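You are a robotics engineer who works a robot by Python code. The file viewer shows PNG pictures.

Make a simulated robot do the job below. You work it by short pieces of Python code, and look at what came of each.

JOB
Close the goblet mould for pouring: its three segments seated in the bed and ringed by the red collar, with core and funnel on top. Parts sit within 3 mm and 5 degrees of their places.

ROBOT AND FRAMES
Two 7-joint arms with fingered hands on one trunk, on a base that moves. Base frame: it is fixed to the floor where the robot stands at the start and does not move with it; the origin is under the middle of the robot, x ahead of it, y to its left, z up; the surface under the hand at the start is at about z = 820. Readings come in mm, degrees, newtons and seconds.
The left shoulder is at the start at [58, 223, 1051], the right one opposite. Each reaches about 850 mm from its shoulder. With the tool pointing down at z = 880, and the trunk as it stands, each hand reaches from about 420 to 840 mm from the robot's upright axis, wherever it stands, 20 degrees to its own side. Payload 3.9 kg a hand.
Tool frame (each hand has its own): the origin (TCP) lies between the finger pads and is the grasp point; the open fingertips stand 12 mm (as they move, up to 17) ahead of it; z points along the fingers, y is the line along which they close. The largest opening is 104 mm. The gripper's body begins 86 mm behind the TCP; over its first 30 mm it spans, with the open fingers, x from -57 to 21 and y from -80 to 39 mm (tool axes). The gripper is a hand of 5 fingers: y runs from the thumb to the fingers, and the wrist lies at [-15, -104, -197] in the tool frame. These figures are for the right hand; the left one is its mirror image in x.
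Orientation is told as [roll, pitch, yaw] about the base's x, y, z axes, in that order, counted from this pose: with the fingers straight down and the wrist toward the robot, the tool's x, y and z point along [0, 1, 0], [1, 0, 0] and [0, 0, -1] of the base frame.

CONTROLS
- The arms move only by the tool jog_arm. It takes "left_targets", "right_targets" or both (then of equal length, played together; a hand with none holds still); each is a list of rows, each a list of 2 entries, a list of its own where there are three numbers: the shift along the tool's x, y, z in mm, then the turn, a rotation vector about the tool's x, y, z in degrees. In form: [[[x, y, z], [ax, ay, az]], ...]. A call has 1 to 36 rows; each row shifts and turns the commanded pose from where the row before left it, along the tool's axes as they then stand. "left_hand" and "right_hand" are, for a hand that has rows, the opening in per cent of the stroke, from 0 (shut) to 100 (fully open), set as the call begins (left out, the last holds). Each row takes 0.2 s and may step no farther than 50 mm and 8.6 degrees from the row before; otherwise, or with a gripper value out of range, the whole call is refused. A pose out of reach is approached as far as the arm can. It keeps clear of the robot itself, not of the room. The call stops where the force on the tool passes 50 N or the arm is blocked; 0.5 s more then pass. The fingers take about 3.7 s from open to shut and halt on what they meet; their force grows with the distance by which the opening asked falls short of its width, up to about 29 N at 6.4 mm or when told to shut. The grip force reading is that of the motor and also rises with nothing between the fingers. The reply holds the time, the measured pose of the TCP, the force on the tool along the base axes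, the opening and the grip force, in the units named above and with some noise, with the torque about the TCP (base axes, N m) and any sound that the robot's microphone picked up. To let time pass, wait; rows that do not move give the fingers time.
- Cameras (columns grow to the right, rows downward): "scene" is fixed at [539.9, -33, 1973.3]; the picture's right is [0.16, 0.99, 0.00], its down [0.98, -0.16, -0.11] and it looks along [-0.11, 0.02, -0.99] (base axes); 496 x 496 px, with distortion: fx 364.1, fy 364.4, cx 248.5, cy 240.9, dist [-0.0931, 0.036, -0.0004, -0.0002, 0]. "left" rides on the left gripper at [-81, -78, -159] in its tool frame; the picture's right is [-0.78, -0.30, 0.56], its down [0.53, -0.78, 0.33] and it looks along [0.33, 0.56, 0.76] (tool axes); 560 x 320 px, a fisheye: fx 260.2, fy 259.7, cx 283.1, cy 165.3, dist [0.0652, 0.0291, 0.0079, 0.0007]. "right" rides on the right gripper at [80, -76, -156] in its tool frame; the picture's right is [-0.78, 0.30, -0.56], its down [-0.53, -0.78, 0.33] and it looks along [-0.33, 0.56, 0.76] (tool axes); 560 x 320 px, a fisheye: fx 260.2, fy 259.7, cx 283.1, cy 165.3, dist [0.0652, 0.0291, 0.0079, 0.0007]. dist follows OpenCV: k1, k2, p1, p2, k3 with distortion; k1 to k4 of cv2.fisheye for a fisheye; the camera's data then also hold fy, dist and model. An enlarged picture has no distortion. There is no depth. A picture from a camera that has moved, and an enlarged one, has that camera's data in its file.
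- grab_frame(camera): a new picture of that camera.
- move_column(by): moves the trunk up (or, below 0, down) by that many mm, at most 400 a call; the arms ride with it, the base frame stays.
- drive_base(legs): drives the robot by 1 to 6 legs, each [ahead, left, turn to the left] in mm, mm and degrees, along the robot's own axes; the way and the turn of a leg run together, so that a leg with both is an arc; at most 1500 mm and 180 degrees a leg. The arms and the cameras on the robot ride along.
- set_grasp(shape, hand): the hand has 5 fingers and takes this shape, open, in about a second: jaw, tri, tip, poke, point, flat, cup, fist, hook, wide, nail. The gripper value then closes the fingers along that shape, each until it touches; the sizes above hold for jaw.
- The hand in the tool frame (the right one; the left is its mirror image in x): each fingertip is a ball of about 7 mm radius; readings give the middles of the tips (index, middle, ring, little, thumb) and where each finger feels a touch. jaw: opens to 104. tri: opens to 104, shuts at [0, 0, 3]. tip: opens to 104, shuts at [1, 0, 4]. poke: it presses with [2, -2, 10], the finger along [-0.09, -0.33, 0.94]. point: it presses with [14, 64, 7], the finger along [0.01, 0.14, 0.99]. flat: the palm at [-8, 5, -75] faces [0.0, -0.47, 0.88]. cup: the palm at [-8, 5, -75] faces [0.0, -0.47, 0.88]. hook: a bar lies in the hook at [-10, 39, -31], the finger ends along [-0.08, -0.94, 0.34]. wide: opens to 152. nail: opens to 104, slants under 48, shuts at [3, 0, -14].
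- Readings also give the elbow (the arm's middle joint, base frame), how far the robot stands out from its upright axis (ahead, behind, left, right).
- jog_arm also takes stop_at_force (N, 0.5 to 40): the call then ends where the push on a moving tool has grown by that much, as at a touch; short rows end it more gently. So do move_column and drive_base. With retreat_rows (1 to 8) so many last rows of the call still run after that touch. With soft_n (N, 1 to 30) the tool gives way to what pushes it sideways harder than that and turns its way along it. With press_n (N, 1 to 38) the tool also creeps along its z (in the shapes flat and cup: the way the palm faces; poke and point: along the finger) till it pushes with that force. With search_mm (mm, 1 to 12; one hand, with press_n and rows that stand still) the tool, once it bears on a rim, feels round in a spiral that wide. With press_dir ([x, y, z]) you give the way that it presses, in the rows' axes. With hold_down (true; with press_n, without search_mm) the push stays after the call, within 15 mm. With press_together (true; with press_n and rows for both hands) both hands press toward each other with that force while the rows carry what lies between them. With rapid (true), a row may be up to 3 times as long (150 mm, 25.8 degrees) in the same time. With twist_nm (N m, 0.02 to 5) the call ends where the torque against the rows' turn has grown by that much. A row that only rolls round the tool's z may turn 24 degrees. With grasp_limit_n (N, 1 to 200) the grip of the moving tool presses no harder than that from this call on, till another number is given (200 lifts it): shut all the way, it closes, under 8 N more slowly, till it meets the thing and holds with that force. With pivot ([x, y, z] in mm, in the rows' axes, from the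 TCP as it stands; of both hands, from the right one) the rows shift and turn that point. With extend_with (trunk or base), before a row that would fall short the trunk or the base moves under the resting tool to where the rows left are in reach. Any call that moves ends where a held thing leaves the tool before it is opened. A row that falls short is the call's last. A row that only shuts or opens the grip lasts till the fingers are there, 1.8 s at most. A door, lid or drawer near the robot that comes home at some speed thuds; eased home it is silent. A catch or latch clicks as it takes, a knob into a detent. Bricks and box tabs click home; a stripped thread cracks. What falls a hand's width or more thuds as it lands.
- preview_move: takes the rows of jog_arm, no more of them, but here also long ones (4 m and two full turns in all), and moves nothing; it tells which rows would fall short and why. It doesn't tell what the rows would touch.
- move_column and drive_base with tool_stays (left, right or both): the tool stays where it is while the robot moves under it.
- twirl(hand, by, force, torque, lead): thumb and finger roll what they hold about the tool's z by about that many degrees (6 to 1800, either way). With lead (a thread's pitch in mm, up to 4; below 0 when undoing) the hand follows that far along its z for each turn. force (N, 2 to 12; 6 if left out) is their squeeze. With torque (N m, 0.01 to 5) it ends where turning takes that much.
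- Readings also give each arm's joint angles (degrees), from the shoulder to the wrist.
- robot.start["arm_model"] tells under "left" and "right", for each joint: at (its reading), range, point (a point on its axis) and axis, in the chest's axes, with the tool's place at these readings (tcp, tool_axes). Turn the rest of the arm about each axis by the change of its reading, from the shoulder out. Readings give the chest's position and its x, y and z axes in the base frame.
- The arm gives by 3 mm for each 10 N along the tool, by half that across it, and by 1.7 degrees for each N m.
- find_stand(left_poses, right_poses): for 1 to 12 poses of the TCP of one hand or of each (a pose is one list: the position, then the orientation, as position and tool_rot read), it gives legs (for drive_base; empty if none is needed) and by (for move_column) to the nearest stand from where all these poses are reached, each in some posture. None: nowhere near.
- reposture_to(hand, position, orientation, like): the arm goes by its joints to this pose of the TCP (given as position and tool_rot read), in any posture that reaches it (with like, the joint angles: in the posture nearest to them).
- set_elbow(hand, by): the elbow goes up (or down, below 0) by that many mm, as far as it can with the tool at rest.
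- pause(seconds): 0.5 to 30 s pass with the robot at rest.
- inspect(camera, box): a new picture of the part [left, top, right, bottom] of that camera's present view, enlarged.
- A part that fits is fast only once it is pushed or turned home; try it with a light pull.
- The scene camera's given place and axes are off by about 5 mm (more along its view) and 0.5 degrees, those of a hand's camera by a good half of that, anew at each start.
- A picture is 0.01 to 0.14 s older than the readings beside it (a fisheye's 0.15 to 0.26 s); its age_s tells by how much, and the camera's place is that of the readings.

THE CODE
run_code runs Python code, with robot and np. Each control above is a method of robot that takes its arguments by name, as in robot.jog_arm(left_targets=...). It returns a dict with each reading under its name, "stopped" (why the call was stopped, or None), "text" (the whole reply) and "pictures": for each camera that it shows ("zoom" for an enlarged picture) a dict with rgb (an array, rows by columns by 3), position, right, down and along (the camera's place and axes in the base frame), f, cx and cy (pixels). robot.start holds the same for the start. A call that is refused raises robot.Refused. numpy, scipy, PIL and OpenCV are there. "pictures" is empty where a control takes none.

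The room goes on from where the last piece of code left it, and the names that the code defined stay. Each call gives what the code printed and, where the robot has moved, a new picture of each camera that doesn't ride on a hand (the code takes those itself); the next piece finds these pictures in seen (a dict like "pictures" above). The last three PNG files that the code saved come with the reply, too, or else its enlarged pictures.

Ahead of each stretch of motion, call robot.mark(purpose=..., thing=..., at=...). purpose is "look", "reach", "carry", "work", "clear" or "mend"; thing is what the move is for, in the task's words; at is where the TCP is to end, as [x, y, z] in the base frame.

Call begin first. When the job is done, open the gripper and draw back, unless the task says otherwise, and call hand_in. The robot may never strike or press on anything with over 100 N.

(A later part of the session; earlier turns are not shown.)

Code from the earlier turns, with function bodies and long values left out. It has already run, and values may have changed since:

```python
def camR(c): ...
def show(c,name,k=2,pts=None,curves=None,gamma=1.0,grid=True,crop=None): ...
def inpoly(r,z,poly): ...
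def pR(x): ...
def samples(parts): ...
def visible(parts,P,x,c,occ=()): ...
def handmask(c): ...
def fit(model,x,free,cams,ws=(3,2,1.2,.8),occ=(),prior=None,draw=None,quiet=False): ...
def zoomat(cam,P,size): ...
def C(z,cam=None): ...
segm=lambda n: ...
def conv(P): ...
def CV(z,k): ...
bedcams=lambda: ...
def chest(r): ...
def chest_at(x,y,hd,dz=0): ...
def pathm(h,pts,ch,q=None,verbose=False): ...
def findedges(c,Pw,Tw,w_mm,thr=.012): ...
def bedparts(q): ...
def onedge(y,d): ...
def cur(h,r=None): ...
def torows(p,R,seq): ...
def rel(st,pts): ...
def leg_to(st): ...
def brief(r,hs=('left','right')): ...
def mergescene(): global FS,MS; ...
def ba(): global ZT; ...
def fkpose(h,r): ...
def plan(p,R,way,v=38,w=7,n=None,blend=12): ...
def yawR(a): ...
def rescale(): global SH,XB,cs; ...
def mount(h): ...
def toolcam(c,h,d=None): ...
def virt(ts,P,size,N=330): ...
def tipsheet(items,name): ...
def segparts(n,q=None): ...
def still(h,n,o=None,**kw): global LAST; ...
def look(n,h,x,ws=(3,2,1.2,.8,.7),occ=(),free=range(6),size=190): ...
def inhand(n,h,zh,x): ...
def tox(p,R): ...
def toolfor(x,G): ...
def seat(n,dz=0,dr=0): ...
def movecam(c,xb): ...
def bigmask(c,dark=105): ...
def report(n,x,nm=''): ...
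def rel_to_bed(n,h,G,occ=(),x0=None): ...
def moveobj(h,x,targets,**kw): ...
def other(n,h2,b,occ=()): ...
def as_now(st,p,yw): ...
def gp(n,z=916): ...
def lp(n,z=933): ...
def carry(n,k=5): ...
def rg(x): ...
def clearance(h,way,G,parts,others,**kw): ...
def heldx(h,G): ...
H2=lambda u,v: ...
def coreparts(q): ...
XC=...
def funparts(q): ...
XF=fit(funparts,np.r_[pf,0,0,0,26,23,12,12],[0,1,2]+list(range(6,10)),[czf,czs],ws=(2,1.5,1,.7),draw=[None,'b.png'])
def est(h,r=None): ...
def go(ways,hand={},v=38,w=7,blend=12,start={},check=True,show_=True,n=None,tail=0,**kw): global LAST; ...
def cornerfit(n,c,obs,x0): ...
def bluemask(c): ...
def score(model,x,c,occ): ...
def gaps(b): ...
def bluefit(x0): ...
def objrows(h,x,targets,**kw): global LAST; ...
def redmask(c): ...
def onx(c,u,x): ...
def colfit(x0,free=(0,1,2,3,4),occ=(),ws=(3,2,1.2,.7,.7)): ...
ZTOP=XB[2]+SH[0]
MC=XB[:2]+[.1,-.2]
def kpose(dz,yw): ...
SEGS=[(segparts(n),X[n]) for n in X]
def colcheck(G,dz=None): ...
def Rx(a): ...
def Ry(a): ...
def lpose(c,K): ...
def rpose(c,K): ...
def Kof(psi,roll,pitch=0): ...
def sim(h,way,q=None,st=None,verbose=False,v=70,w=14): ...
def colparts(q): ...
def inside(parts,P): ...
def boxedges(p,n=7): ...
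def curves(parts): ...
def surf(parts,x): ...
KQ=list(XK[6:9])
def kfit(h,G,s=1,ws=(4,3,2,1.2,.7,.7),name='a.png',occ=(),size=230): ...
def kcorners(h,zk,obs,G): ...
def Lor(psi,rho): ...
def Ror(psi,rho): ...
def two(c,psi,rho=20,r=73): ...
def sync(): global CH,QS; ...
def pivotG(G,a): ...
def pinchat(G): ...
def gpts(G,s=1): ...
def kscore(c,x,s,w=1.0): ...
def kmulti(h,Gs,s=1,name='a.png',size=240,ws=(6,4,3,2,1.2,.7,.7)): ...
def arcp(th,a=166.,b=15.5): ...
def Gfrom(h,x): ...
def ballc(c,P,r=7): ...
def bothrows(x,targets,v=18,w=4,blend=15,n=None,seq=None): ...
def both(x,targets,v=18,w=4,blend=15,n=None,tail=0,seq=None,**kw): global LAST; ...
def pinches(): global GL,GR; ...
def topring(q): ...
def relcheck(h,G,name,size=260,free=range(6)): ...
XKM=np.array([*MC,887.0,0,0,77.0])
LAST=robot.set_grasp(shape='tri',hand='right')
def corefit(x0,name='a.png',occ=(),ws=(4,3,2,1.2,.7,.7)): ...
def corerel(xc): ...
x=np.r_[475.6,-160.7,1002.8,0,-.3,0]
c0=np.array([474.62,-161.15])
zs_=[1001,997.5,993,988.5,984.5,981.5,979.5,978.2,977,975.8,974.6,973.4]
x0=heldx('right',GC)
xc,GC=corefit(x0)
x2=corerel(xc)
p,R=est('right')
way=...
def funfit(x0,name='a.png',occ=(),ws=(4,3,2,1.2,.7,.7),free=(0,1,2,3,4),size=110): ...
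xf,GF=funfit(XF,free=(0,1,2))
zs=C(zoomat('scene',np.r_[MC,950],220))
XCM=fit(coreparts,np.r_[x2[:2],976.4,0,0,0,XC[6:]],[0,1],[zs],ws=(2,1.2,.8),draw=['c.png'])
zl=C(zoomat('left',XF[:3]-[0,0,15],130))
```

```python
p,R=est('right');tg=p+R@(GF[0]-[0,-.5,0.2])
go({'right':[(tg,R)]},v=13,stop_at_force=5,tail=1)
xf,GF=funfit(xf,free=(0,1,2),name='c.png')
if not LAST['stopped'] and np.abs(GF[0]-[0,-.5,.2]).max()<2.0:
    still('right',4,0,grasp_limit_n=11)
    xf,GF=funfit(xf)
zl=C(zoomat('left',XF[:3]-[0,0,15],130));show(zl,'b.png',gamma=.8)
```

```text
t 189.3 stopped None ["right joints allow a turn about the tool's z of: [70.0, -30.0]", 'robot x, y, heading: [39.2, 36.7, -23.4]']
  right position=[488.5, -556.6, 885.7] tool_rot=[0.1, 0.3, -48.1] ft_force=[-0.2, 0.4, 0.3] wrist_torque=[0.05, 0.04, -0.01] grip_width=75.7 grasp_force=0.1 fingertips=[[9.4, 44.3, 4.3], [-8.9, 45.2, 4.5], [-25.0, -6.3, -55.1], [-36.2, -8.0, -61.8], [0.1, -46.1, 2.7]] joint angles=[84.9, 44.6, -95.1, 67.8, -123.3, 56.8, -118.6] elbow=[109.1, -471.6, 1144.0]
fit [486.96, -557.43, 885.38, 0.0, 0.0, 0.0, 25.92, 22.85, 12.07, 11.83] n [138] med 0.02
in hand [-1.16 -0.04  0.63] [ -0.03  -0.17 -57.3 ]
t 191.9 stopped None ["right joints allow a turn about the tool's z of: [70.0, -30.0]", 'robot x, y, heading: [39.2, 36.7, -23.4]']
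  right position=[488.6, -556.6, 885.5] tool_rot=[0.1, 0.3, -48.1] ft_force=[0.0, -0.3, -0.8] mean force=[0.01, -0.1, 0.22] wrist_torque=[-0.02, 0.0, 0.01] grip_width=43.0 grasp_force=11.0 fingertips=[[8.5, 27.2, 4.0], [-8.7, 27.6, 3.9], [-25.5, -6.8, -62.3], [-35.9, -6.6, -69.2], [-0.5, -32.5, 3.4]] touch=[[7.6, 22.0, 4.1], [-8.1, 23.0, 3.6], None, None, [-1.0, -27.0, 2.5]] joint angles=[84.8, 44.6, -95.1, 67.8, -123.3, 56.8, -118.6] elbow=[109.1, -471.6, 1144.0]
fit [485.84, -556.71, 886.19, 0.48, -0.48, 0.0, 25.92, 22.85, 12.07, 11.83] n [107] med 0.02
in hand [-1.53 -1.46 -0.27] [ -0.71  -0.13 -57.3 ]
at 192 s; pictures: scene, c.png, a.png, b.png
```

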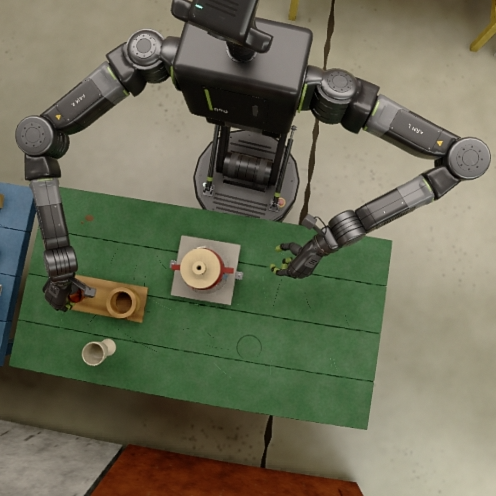

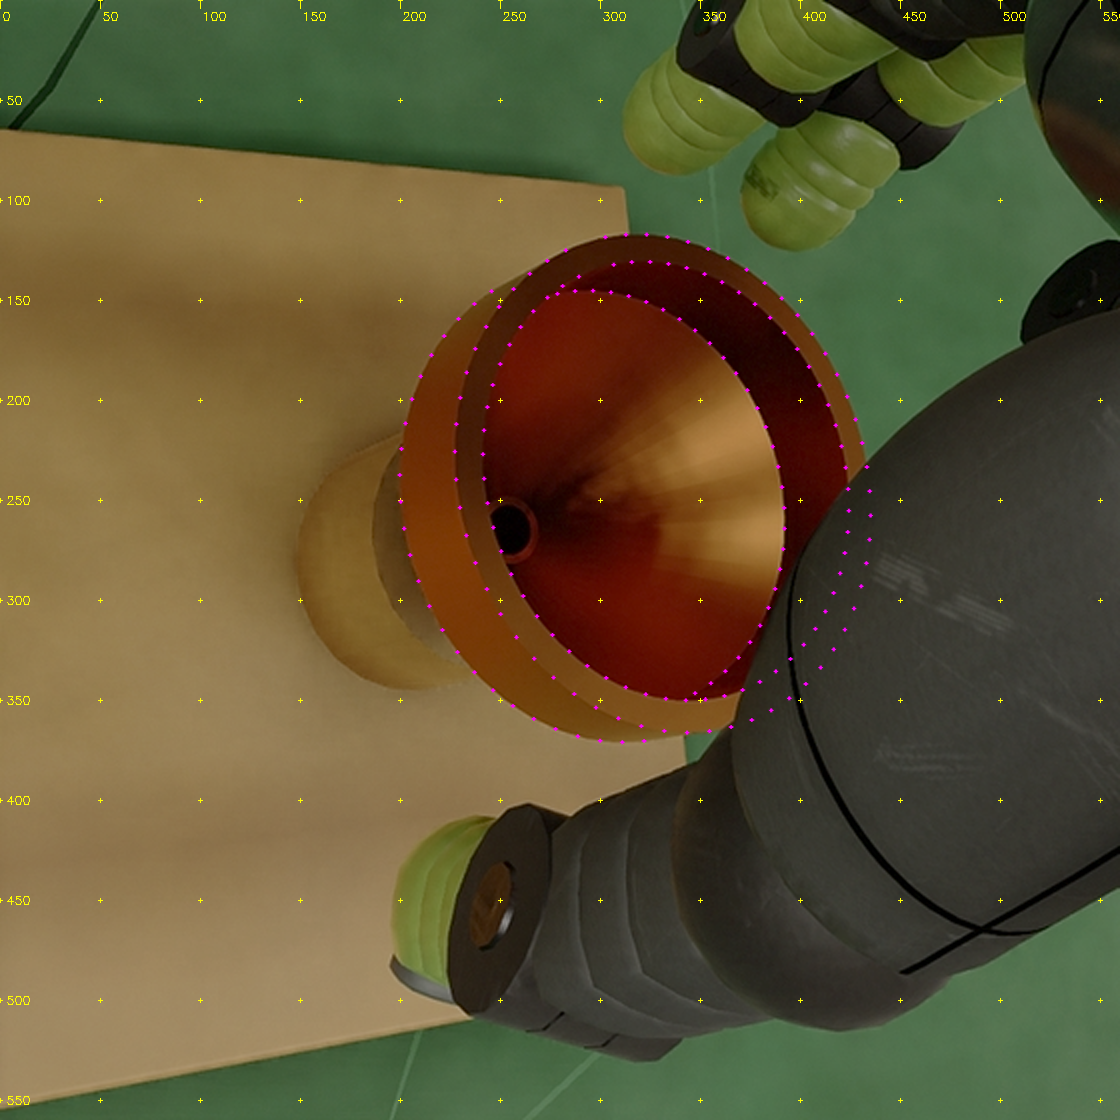

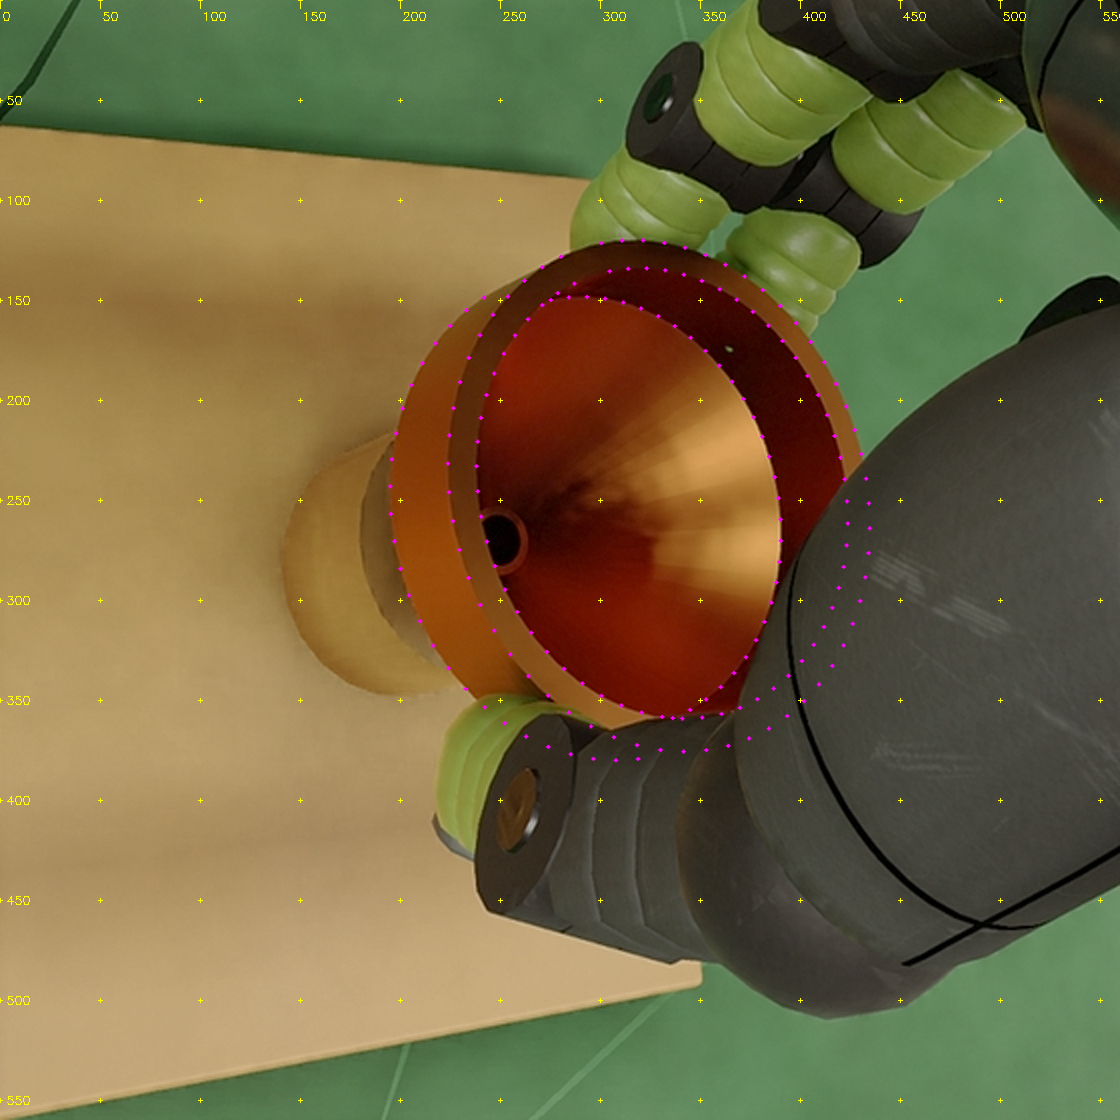

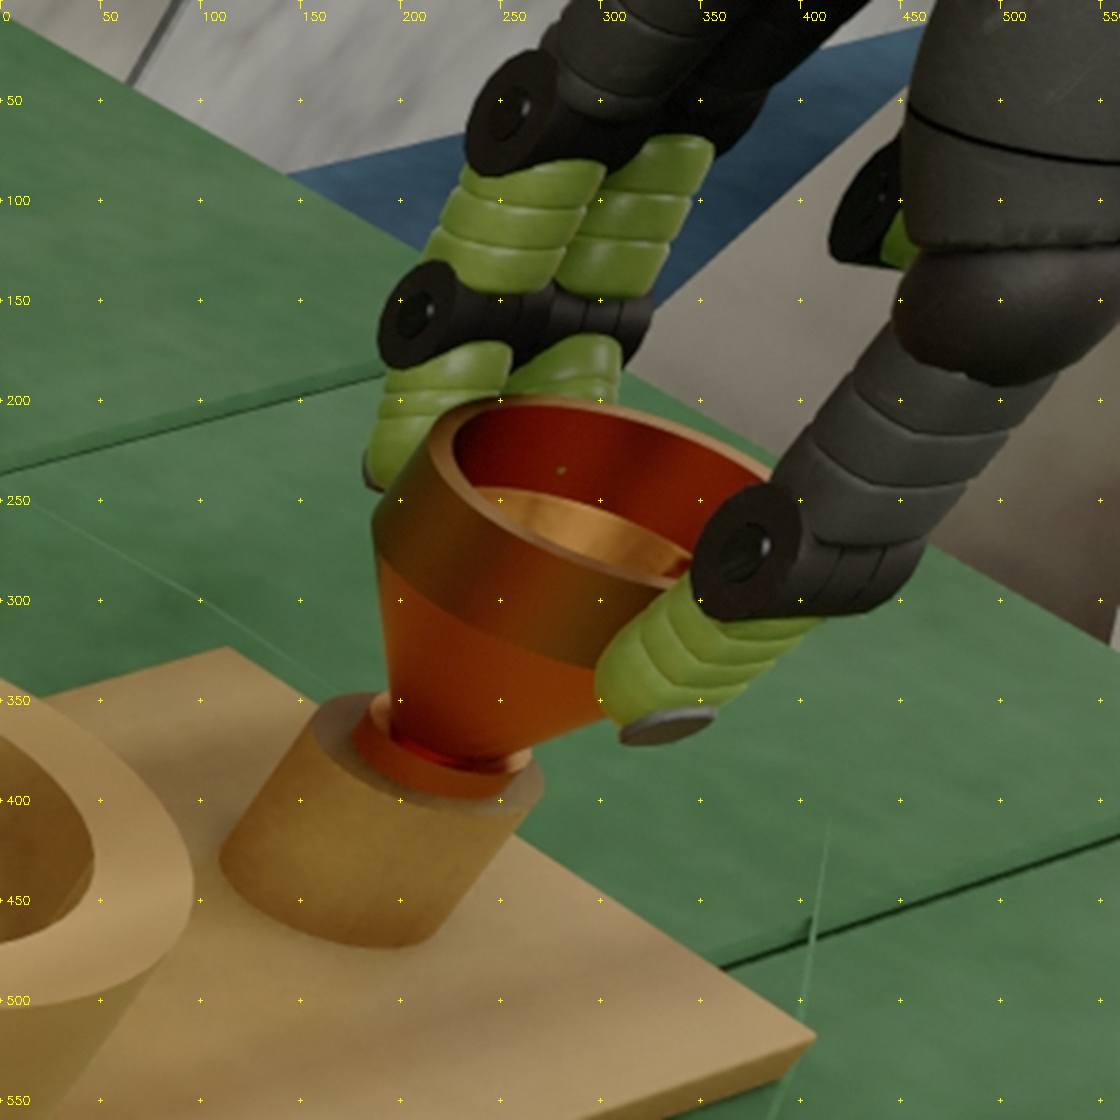

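```python
robot.mark(purpose='carry',thing='funnel',at=[475,-162,1018])
p,R=est('right')
go({'right':[(p+[0,0,42],R)]},v=9,tail=2,stop_at_force=6)
x0=heldx('right',GF);xf,GF=funfit(x0)
zl=C(zoomat('left',xf[:3]-[0,0,30],130));xfl=fit(funparts,xf,[0,1,2],[zl],ws=(6,4,3,2,1.2,.8),prior=.1);show(zl,'b.png',gamma=.8)
```

```text
t 194.4 stopped None ["right joints allow a turn about the tool's z of: [70.0, -30.0]", 'robot x, y, heading: [39.2, 36.7, -23.4]']
  right position=[488.1, -557.2, 927.1] tool_rot=[0.0, 0.4, -48.1] ft_force=[0.4, -1.3, -0.7] mean force=[0.31, -0.5, -0.98] wrist_torque=[0.01, 0.0, -0.04] grip_width=42.7 grasp_force=11.4 fingertips=[[8.5, 27.2, 4.0], [-8.7, 27.6, 3.9], [-24.5, -3.9, -66.3], [-36.8, -4.9, -69.9], [-0.5, -32.5, 3.4]] touch=[[7.3, 21.7, 4.0], [-7.9, 23.6, 4.1], None, None, [-1.1, -26.8, 2.8]] joint angles=[88.8, 45.8, -93.9, 70.0, -121.2, 61.2, -120.9] elbow=[104.0, -476.0, 1158.0]
fit [485.75, -555.89, 929.47, 0.42, 0.01, -0.13, 25.92, 22.85, 12.07, 11.83] n [100] med 0.03
in hand [-1.35 -1.29 -0.28] [ -0.24   0.19 -57.3 ]
fit [483.87, -558.85, 929.63, 0.42, 0.01, -0.13, 25.92, 22.85, 12.07, 11.83] n [77] med 0.03
at 194 s; pictures: scene, a.png, b.png
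```

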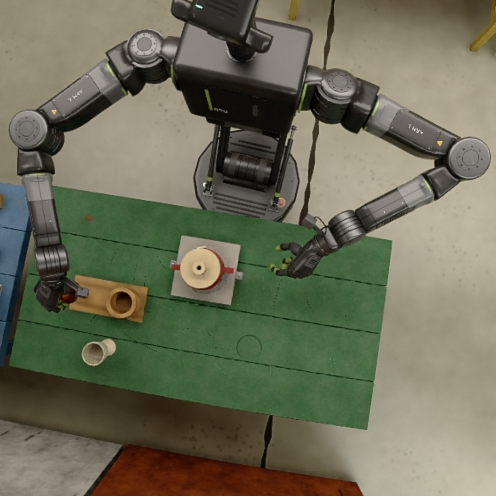

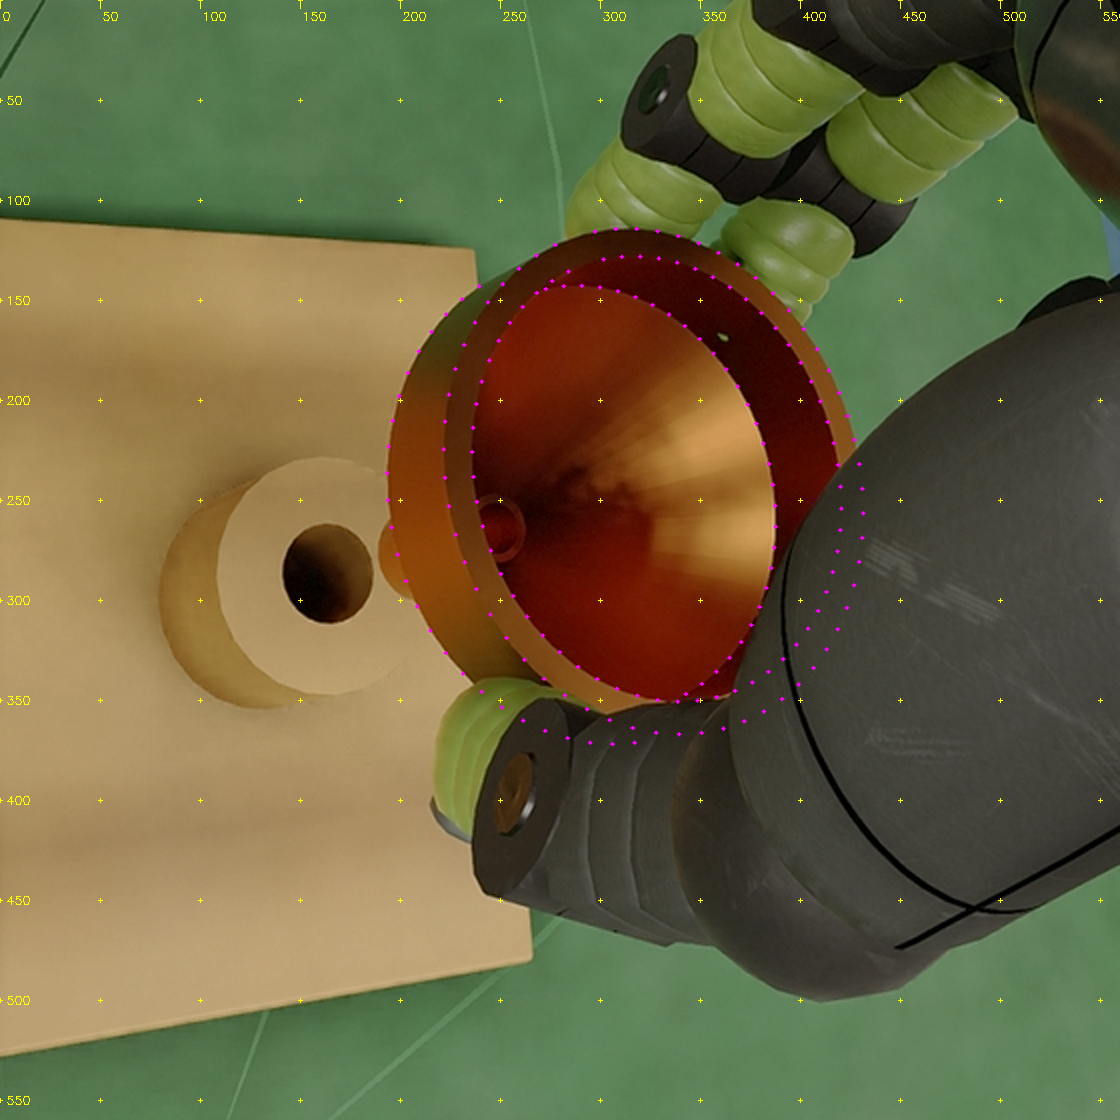

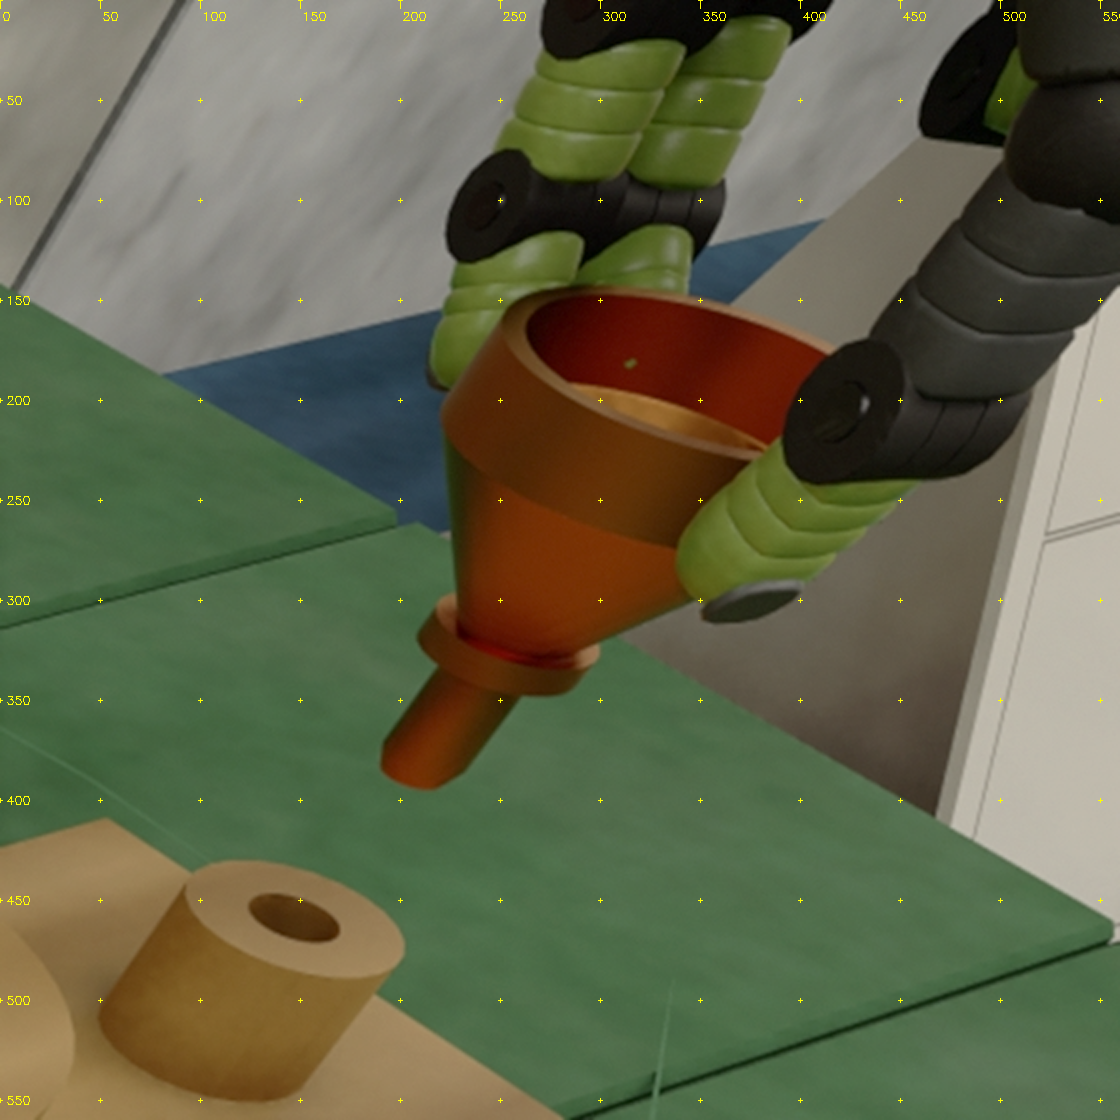

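```python
ro,ri,hc,hi=XF[6:]
def fun2(q):
    rf,zf1,zf2,rs,zt,rt=q
    return [([(ri,0),(ro,0),(ro,-hc),(8.6,-zf1),(rf,-zf1),(rf,-zf2),(rs,-zf2),(rs,-zt+2.5),(rt,-zt),(3.3,-zt),(3.3,-zf1),(4.5,-zf1),(ri,-hi)],0,360,60,[0,1,2,4,5,8,12])]
xq=np.r_[xfl[:6],11.5,38,41.5,6,61,5]
def silh(c,x,r,z0,z1):
    R=pR(x);d=x[:3]-c['position'];s=np.cross(R[:,2],d);s/=np.linalg.norm(s)
    return [np.array([x[:3]+R[:,2]*z+k*r*s for z in (z0,z1)]) for k in (-1,1)]
xq=fit(fun2,xq,[6,7,8,10,11],[zl],ws=(2,1.2,.8,.6),draw=['a.png'])
show(zl,'b.png',k=4,gamma=.7,curves=silh(zl,xq,6,-42,-60),crop=(150,250,400,450))
```

```text
fit [483.87, -558.85, 929.63, 0.42, 0.01, -0.13, 10.84, 40.05, 40.05, 6.0, 61.0, 5.0] n [146] med 0.02
at 194 s; pictures: a.png, b.png
```

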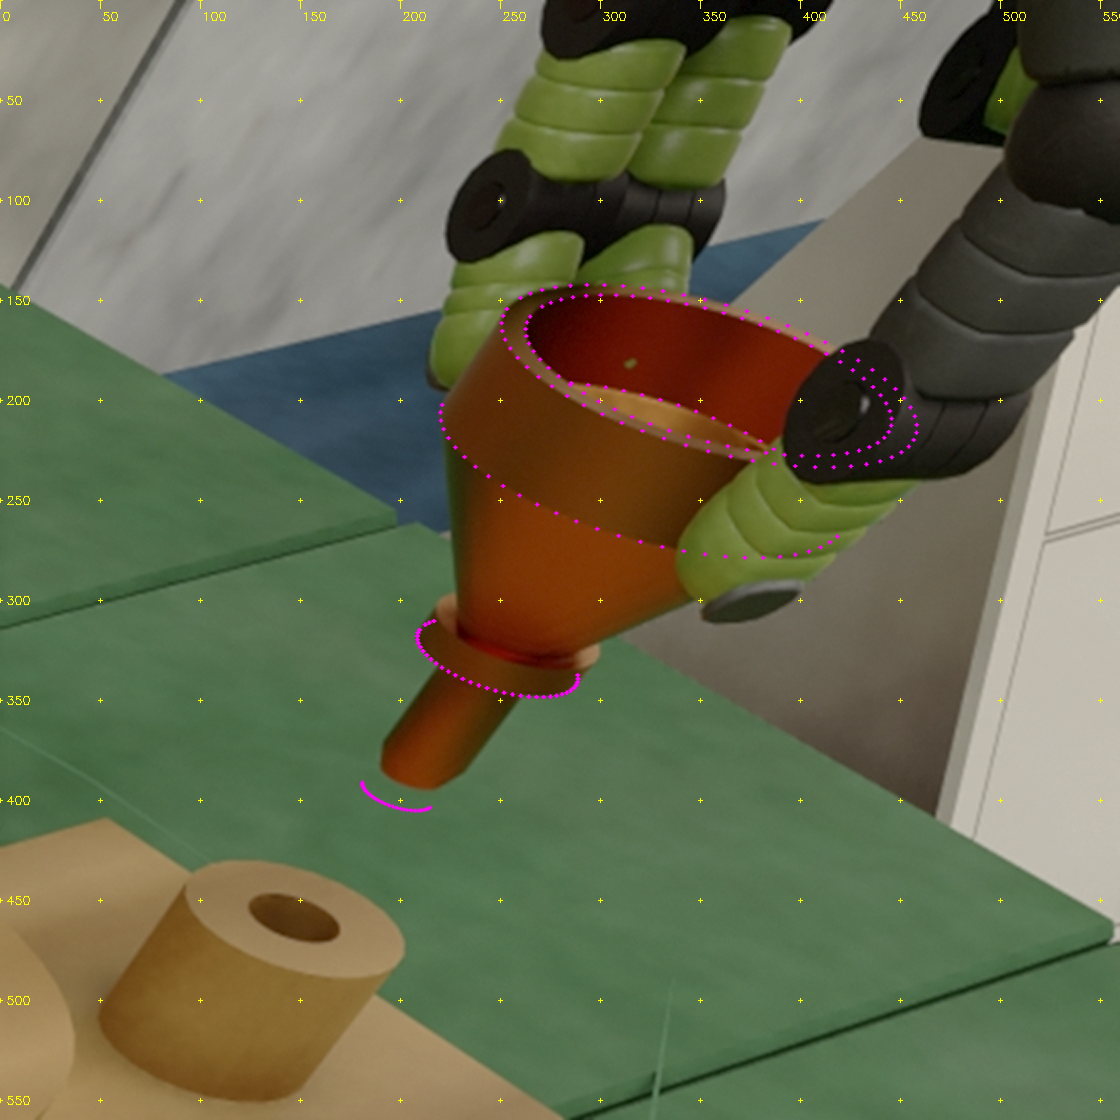

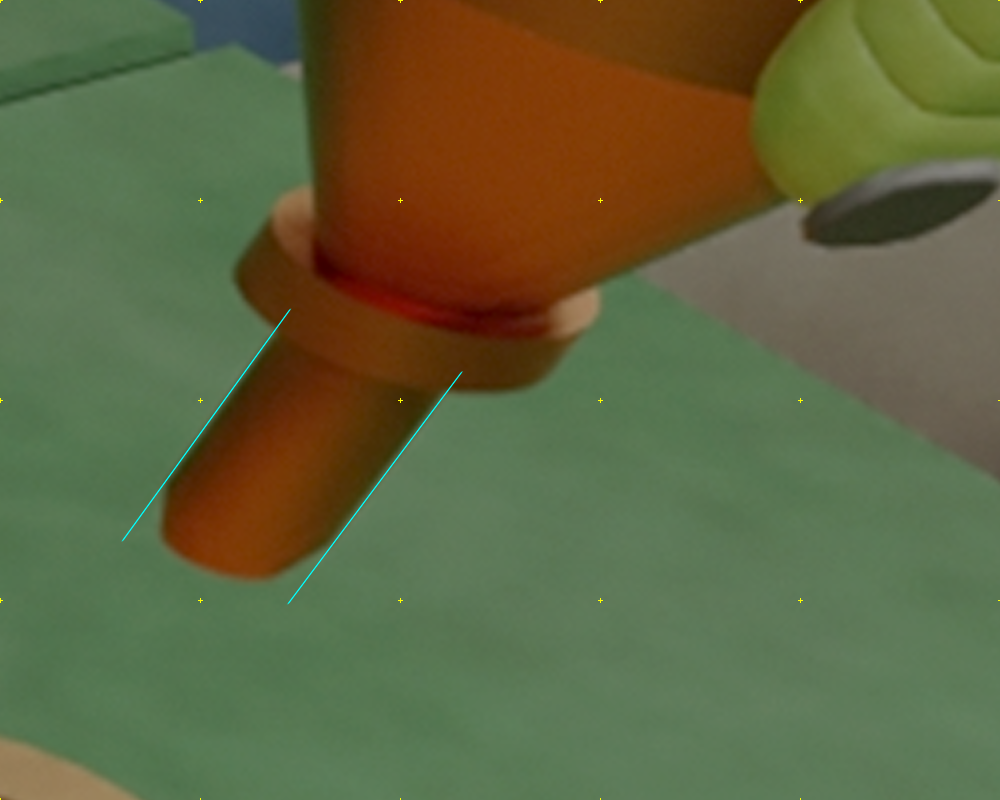

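```python
xq[6:]=[10.84,36,40,5.7,58,4.3];xq=fit(fun2,xq,[6,7,8,10,11],[zl],ws=(1,.8,.6));FQ=xq[6:].copy()
x=np.r_[486.2,-556,928.6,.2,0,0];H=np.array([474.4,-162.0])
moveobj('right',x,[np.array([482,-420,1030,0,0,4.]),np.array([476,-215,1060,0,0,10.]),np.array([*H,1058,0,0,12.]),np.array([*H,1041,0,0,12.])],v=32,blend=8,tail=3)
def funrel():
    global GF
    x0=heldx('right',GF)
    zr=C(zoomat('right',x0[:3]-[0,0,45],170));zl=C(zoomat('left',x0[:3]-[0,0,45],150));cams=[]
    for z_,nm in ((zr,'a.png'),(zl,'b.png')):
        xc=fit(coreparts,XCM,[0,1,2],[z_],ws=(5,4,3,2,1.2,.7),occ=[(fun2(FQ),x0)],prior=.05)
        c=dict(z_);c['position']=z_['position']+XCM[:3]-xc[:3];cams.append(c)
        xx=fit(fun2,np.r_[x0,FQ],range(5),[c],ws=(3,2,1.2,.7,.7),prior=.1,quiet=True,occ=[(coreparts(XC[6:]),XCM[:6])])
        print(' rim',xx[:3]-XCM[:3],'tip',xx[:3]+pR(xx)@[0,0,-58]-XCM[:3],xx[3:5])
    xx=fit(fun2,xx,range(5),cams,ws=(1.5,1.2,.7,.7),prior=.1,draw=['a.png','b.png'],occ=[(coreparts(XC[6:]),XCM[:6])])
    print('both: rim',xx[:3]-XCM[:3],'tip',xx[:3]+pR(xx)@[0,0,-58]-XCM[:3],xx[3:5]);return xx
xx=funrel()
```

```text
fit [483.87, -558.85, 929.63, 0.42, 0.01, -0.13, 10.9, 35.99, 40.02, 5.7, 58.06, 4.28] n [170] med 0.03
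t 199.2 stopped None ["right joints allow a turn about the tool's z of: [290.0, -70.0]", 'robot x, y, heading: [39.2, 36.7, -23.4]']
  right position=[477.7, -161.7, 1038.3] tool_rot=[-0.3, 0.0, -36.1] ft_force=[0.6, 0.8, -0.5] mean force=[0.15, -0.21, -0.72] wrist_torque=[0.01, 0.01, 0.02] grip_width=42.3 grasp_force=11.0 fingertips=[[8.5, 27.2, 4.0], [-8.7, 27.6, 3.9], [-24.5, -3.9, -66.3], [-36.8, -4.9, -69.9], [-0.5, -32.5, 3.4]] touch=[[8.9, 21.5, 4.1], [-8.0, 22.8, 3.5], None, None, [-2.0, -26.6, 3.5]] joint angles=[102.0, 17.7, -90.5, 103.7, -117.0, 95.7, -83.0] elbow=[225.7, -374.4, 1230.5]
fit [475.19, -162.84, 977.01, 0.0, 0.0, 0.0, 17.79, 24.91, 55.67, 9.24, 6.6, 7.8] n [220] med 0.14
 rim [ 0.74  0.08 63.02] tip [ 0.92 -0.    5.02] [-0.08 -0.18]
fit [474.0, -162.44, 977.23, 0.0, 0.0, 0.0, 17.79, 24.91, 55.67, 9.24, 6.6, 7.8] n [255] med 0.10
 rim [ 1.23 -0.83 62.66] tip [ 1.46 -0.91  4.67] [-0.08 -0.23]
fit [475.09, -162.15, 1039.45, -0.06, -0.34, 11.94, 10.9, 35.99, 40.02, 5.7, 58.06, 4.28] n [103, 182] med 0.08
both: rim [ 0.83  0.1  63.05] tip [1.18 0.04 5.05] [-0.06 -0.34]
at 199 s; pictures: scene, a.png, b.png
```

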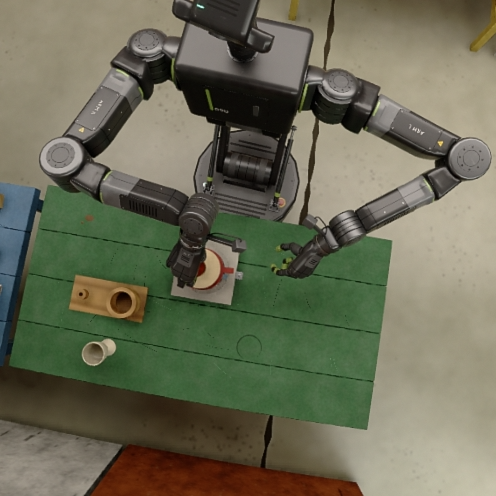

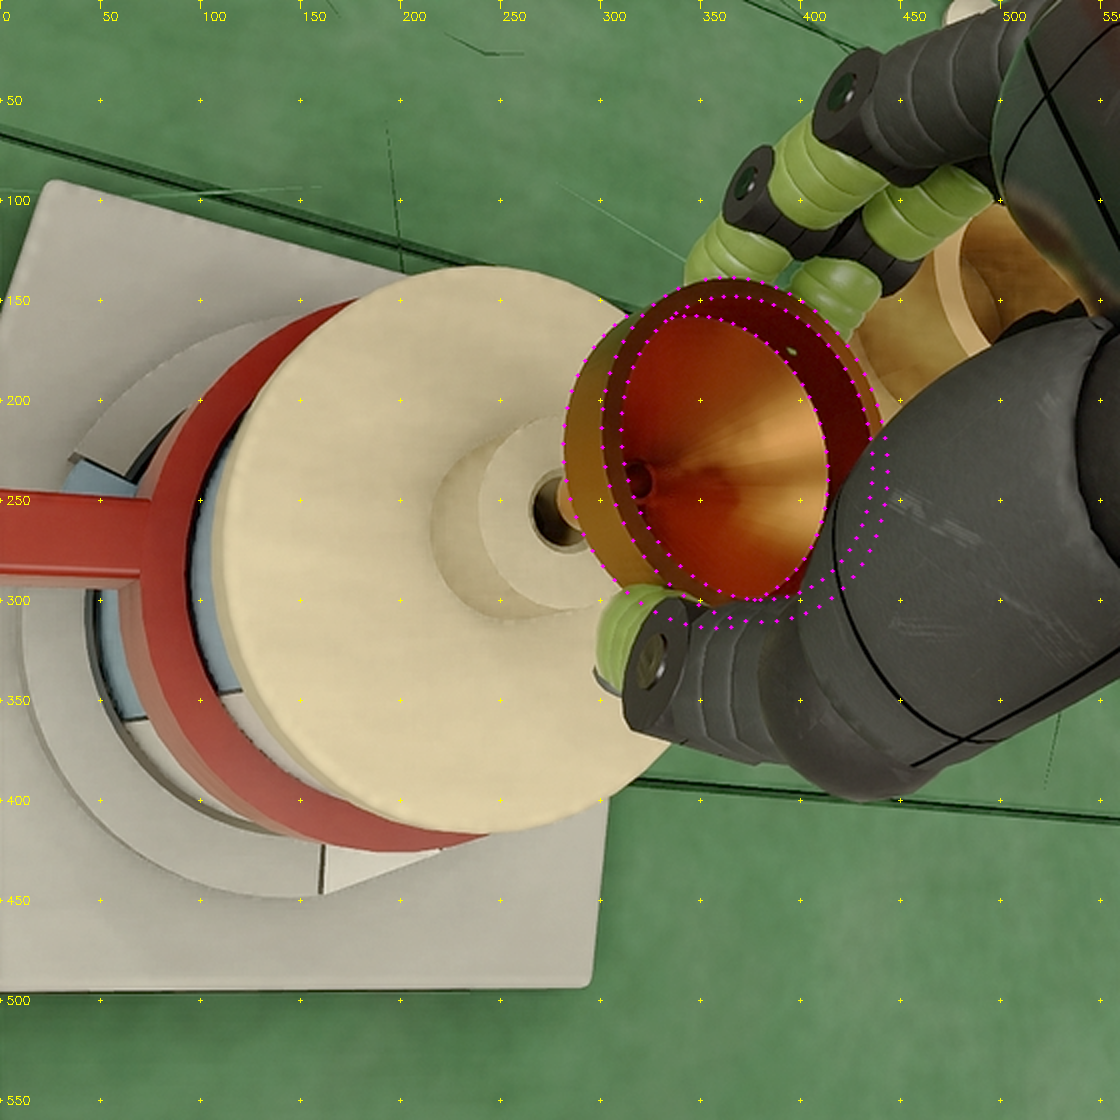

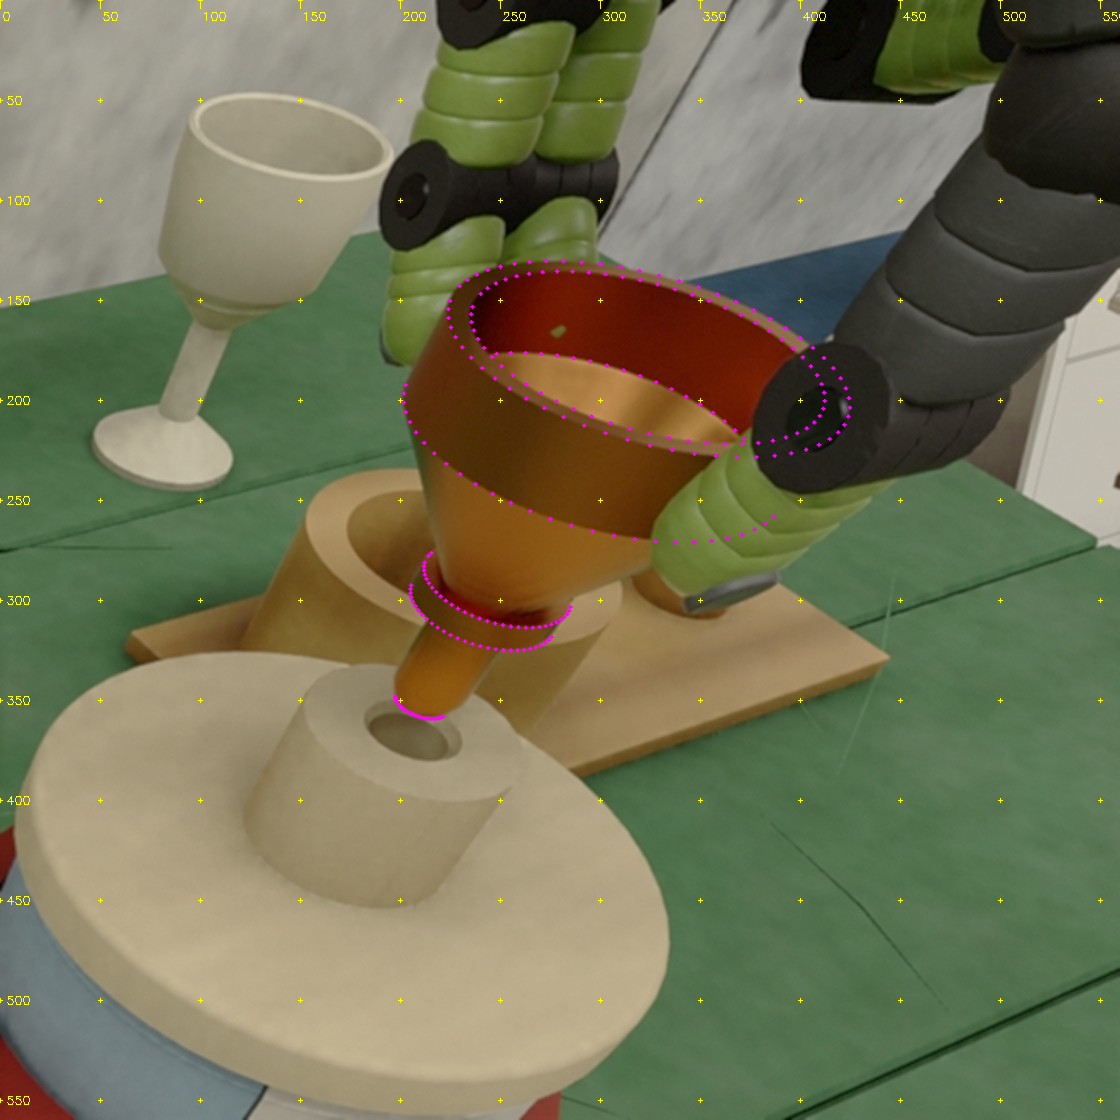

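```python
x=np.r_[xx[:3],0,0,0];dxy=np.array([-1.0,.4])
dz=[1.2,3,5.5,8.5,12,15.5,18.5,20.6,22,23.1,24.2,25.3]
objrows('right',x,[np.r_[x[:2]+dxy*min(1,(i+1)/2),x[2]-d_,0,0,0] for i,d_ in enumerate(dz)],stop_at_force=3)
xx=funrel()
```

```text
t 202.4 stopped stopped in row 12 (right hand): the force on the tool changed by as much as was asked; the commanded pose now lies on the row's line, as far along as the tool got ["right joints allow a turn about the tool's z of: [280.0, -70.0]", 'robot x, y, heading: [39.2, 36.7, -23.4]', "stopped in row 12 (right hand): the force on the tool changed by as much as was asked; the commanded pose now lies on the row's line, as far along as the tool got"]
  right position=[477.0, -161.6, 1015.4] tool_rot=[-0.3, 0.1, -36.1] ft_force=[0.8, 0.0, 1.8] wrist_torque=[0.01, 0.02, 0.02] grip_width=42.2 grasp_force=11.2 fingertips=[[8.5, 27.2, 4.0], [-8.7, 27.6, 3.9], [-24.5, -3.9, -66.3], [-36.8, -4.9, -69.9], [-0.5, -32.5, 3.4]] touch=[[7.3, 22.4, 4.0], [-7.9, 22.5, 4.2], None, None, [-0.3, -27.4, 2.7]] joint angles=[99.9, 17.7, -92.3, 104.5, -119.3, 94.4, -81.4] elbow=[229.8, -375.8, 1220.3]
fit [475.1, -162.09, 976.67, 0.0, 0.0, 0.0, 17.79, 24.91, 55.67, 9.24, 6.6, 7.8] n [122] med 0.08
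 rim [-0.7  -0.13 39.94] tip [ -0.34  -0.11 -18.06] [ 0.03 -0.35]
fit [473.84, -162.64, 977.08, 0.0, 0.0, 0.0, 17.79, 24.91, 55.67, 9.24, 6.6, 7.8] n [156] med 0.10
 rim [-0.54 -1.   39.44] tip [ -0.17  -1.06 -18.56] [-0.06 -0.37]
fit [473.56, -162.45, 1016.25, -0.01, -0.36, 11.96, 10.9, 35.99, 40.02, 5.7, 58.06, 4.28] n [101, 157] med 0.04
both: rim [-0.7  -0.2  39.85] tip [ -0.33  -0.21 -18.15] [-0.01 -0.36]
at 202 s; pictures: scene, a.png, b.png
```

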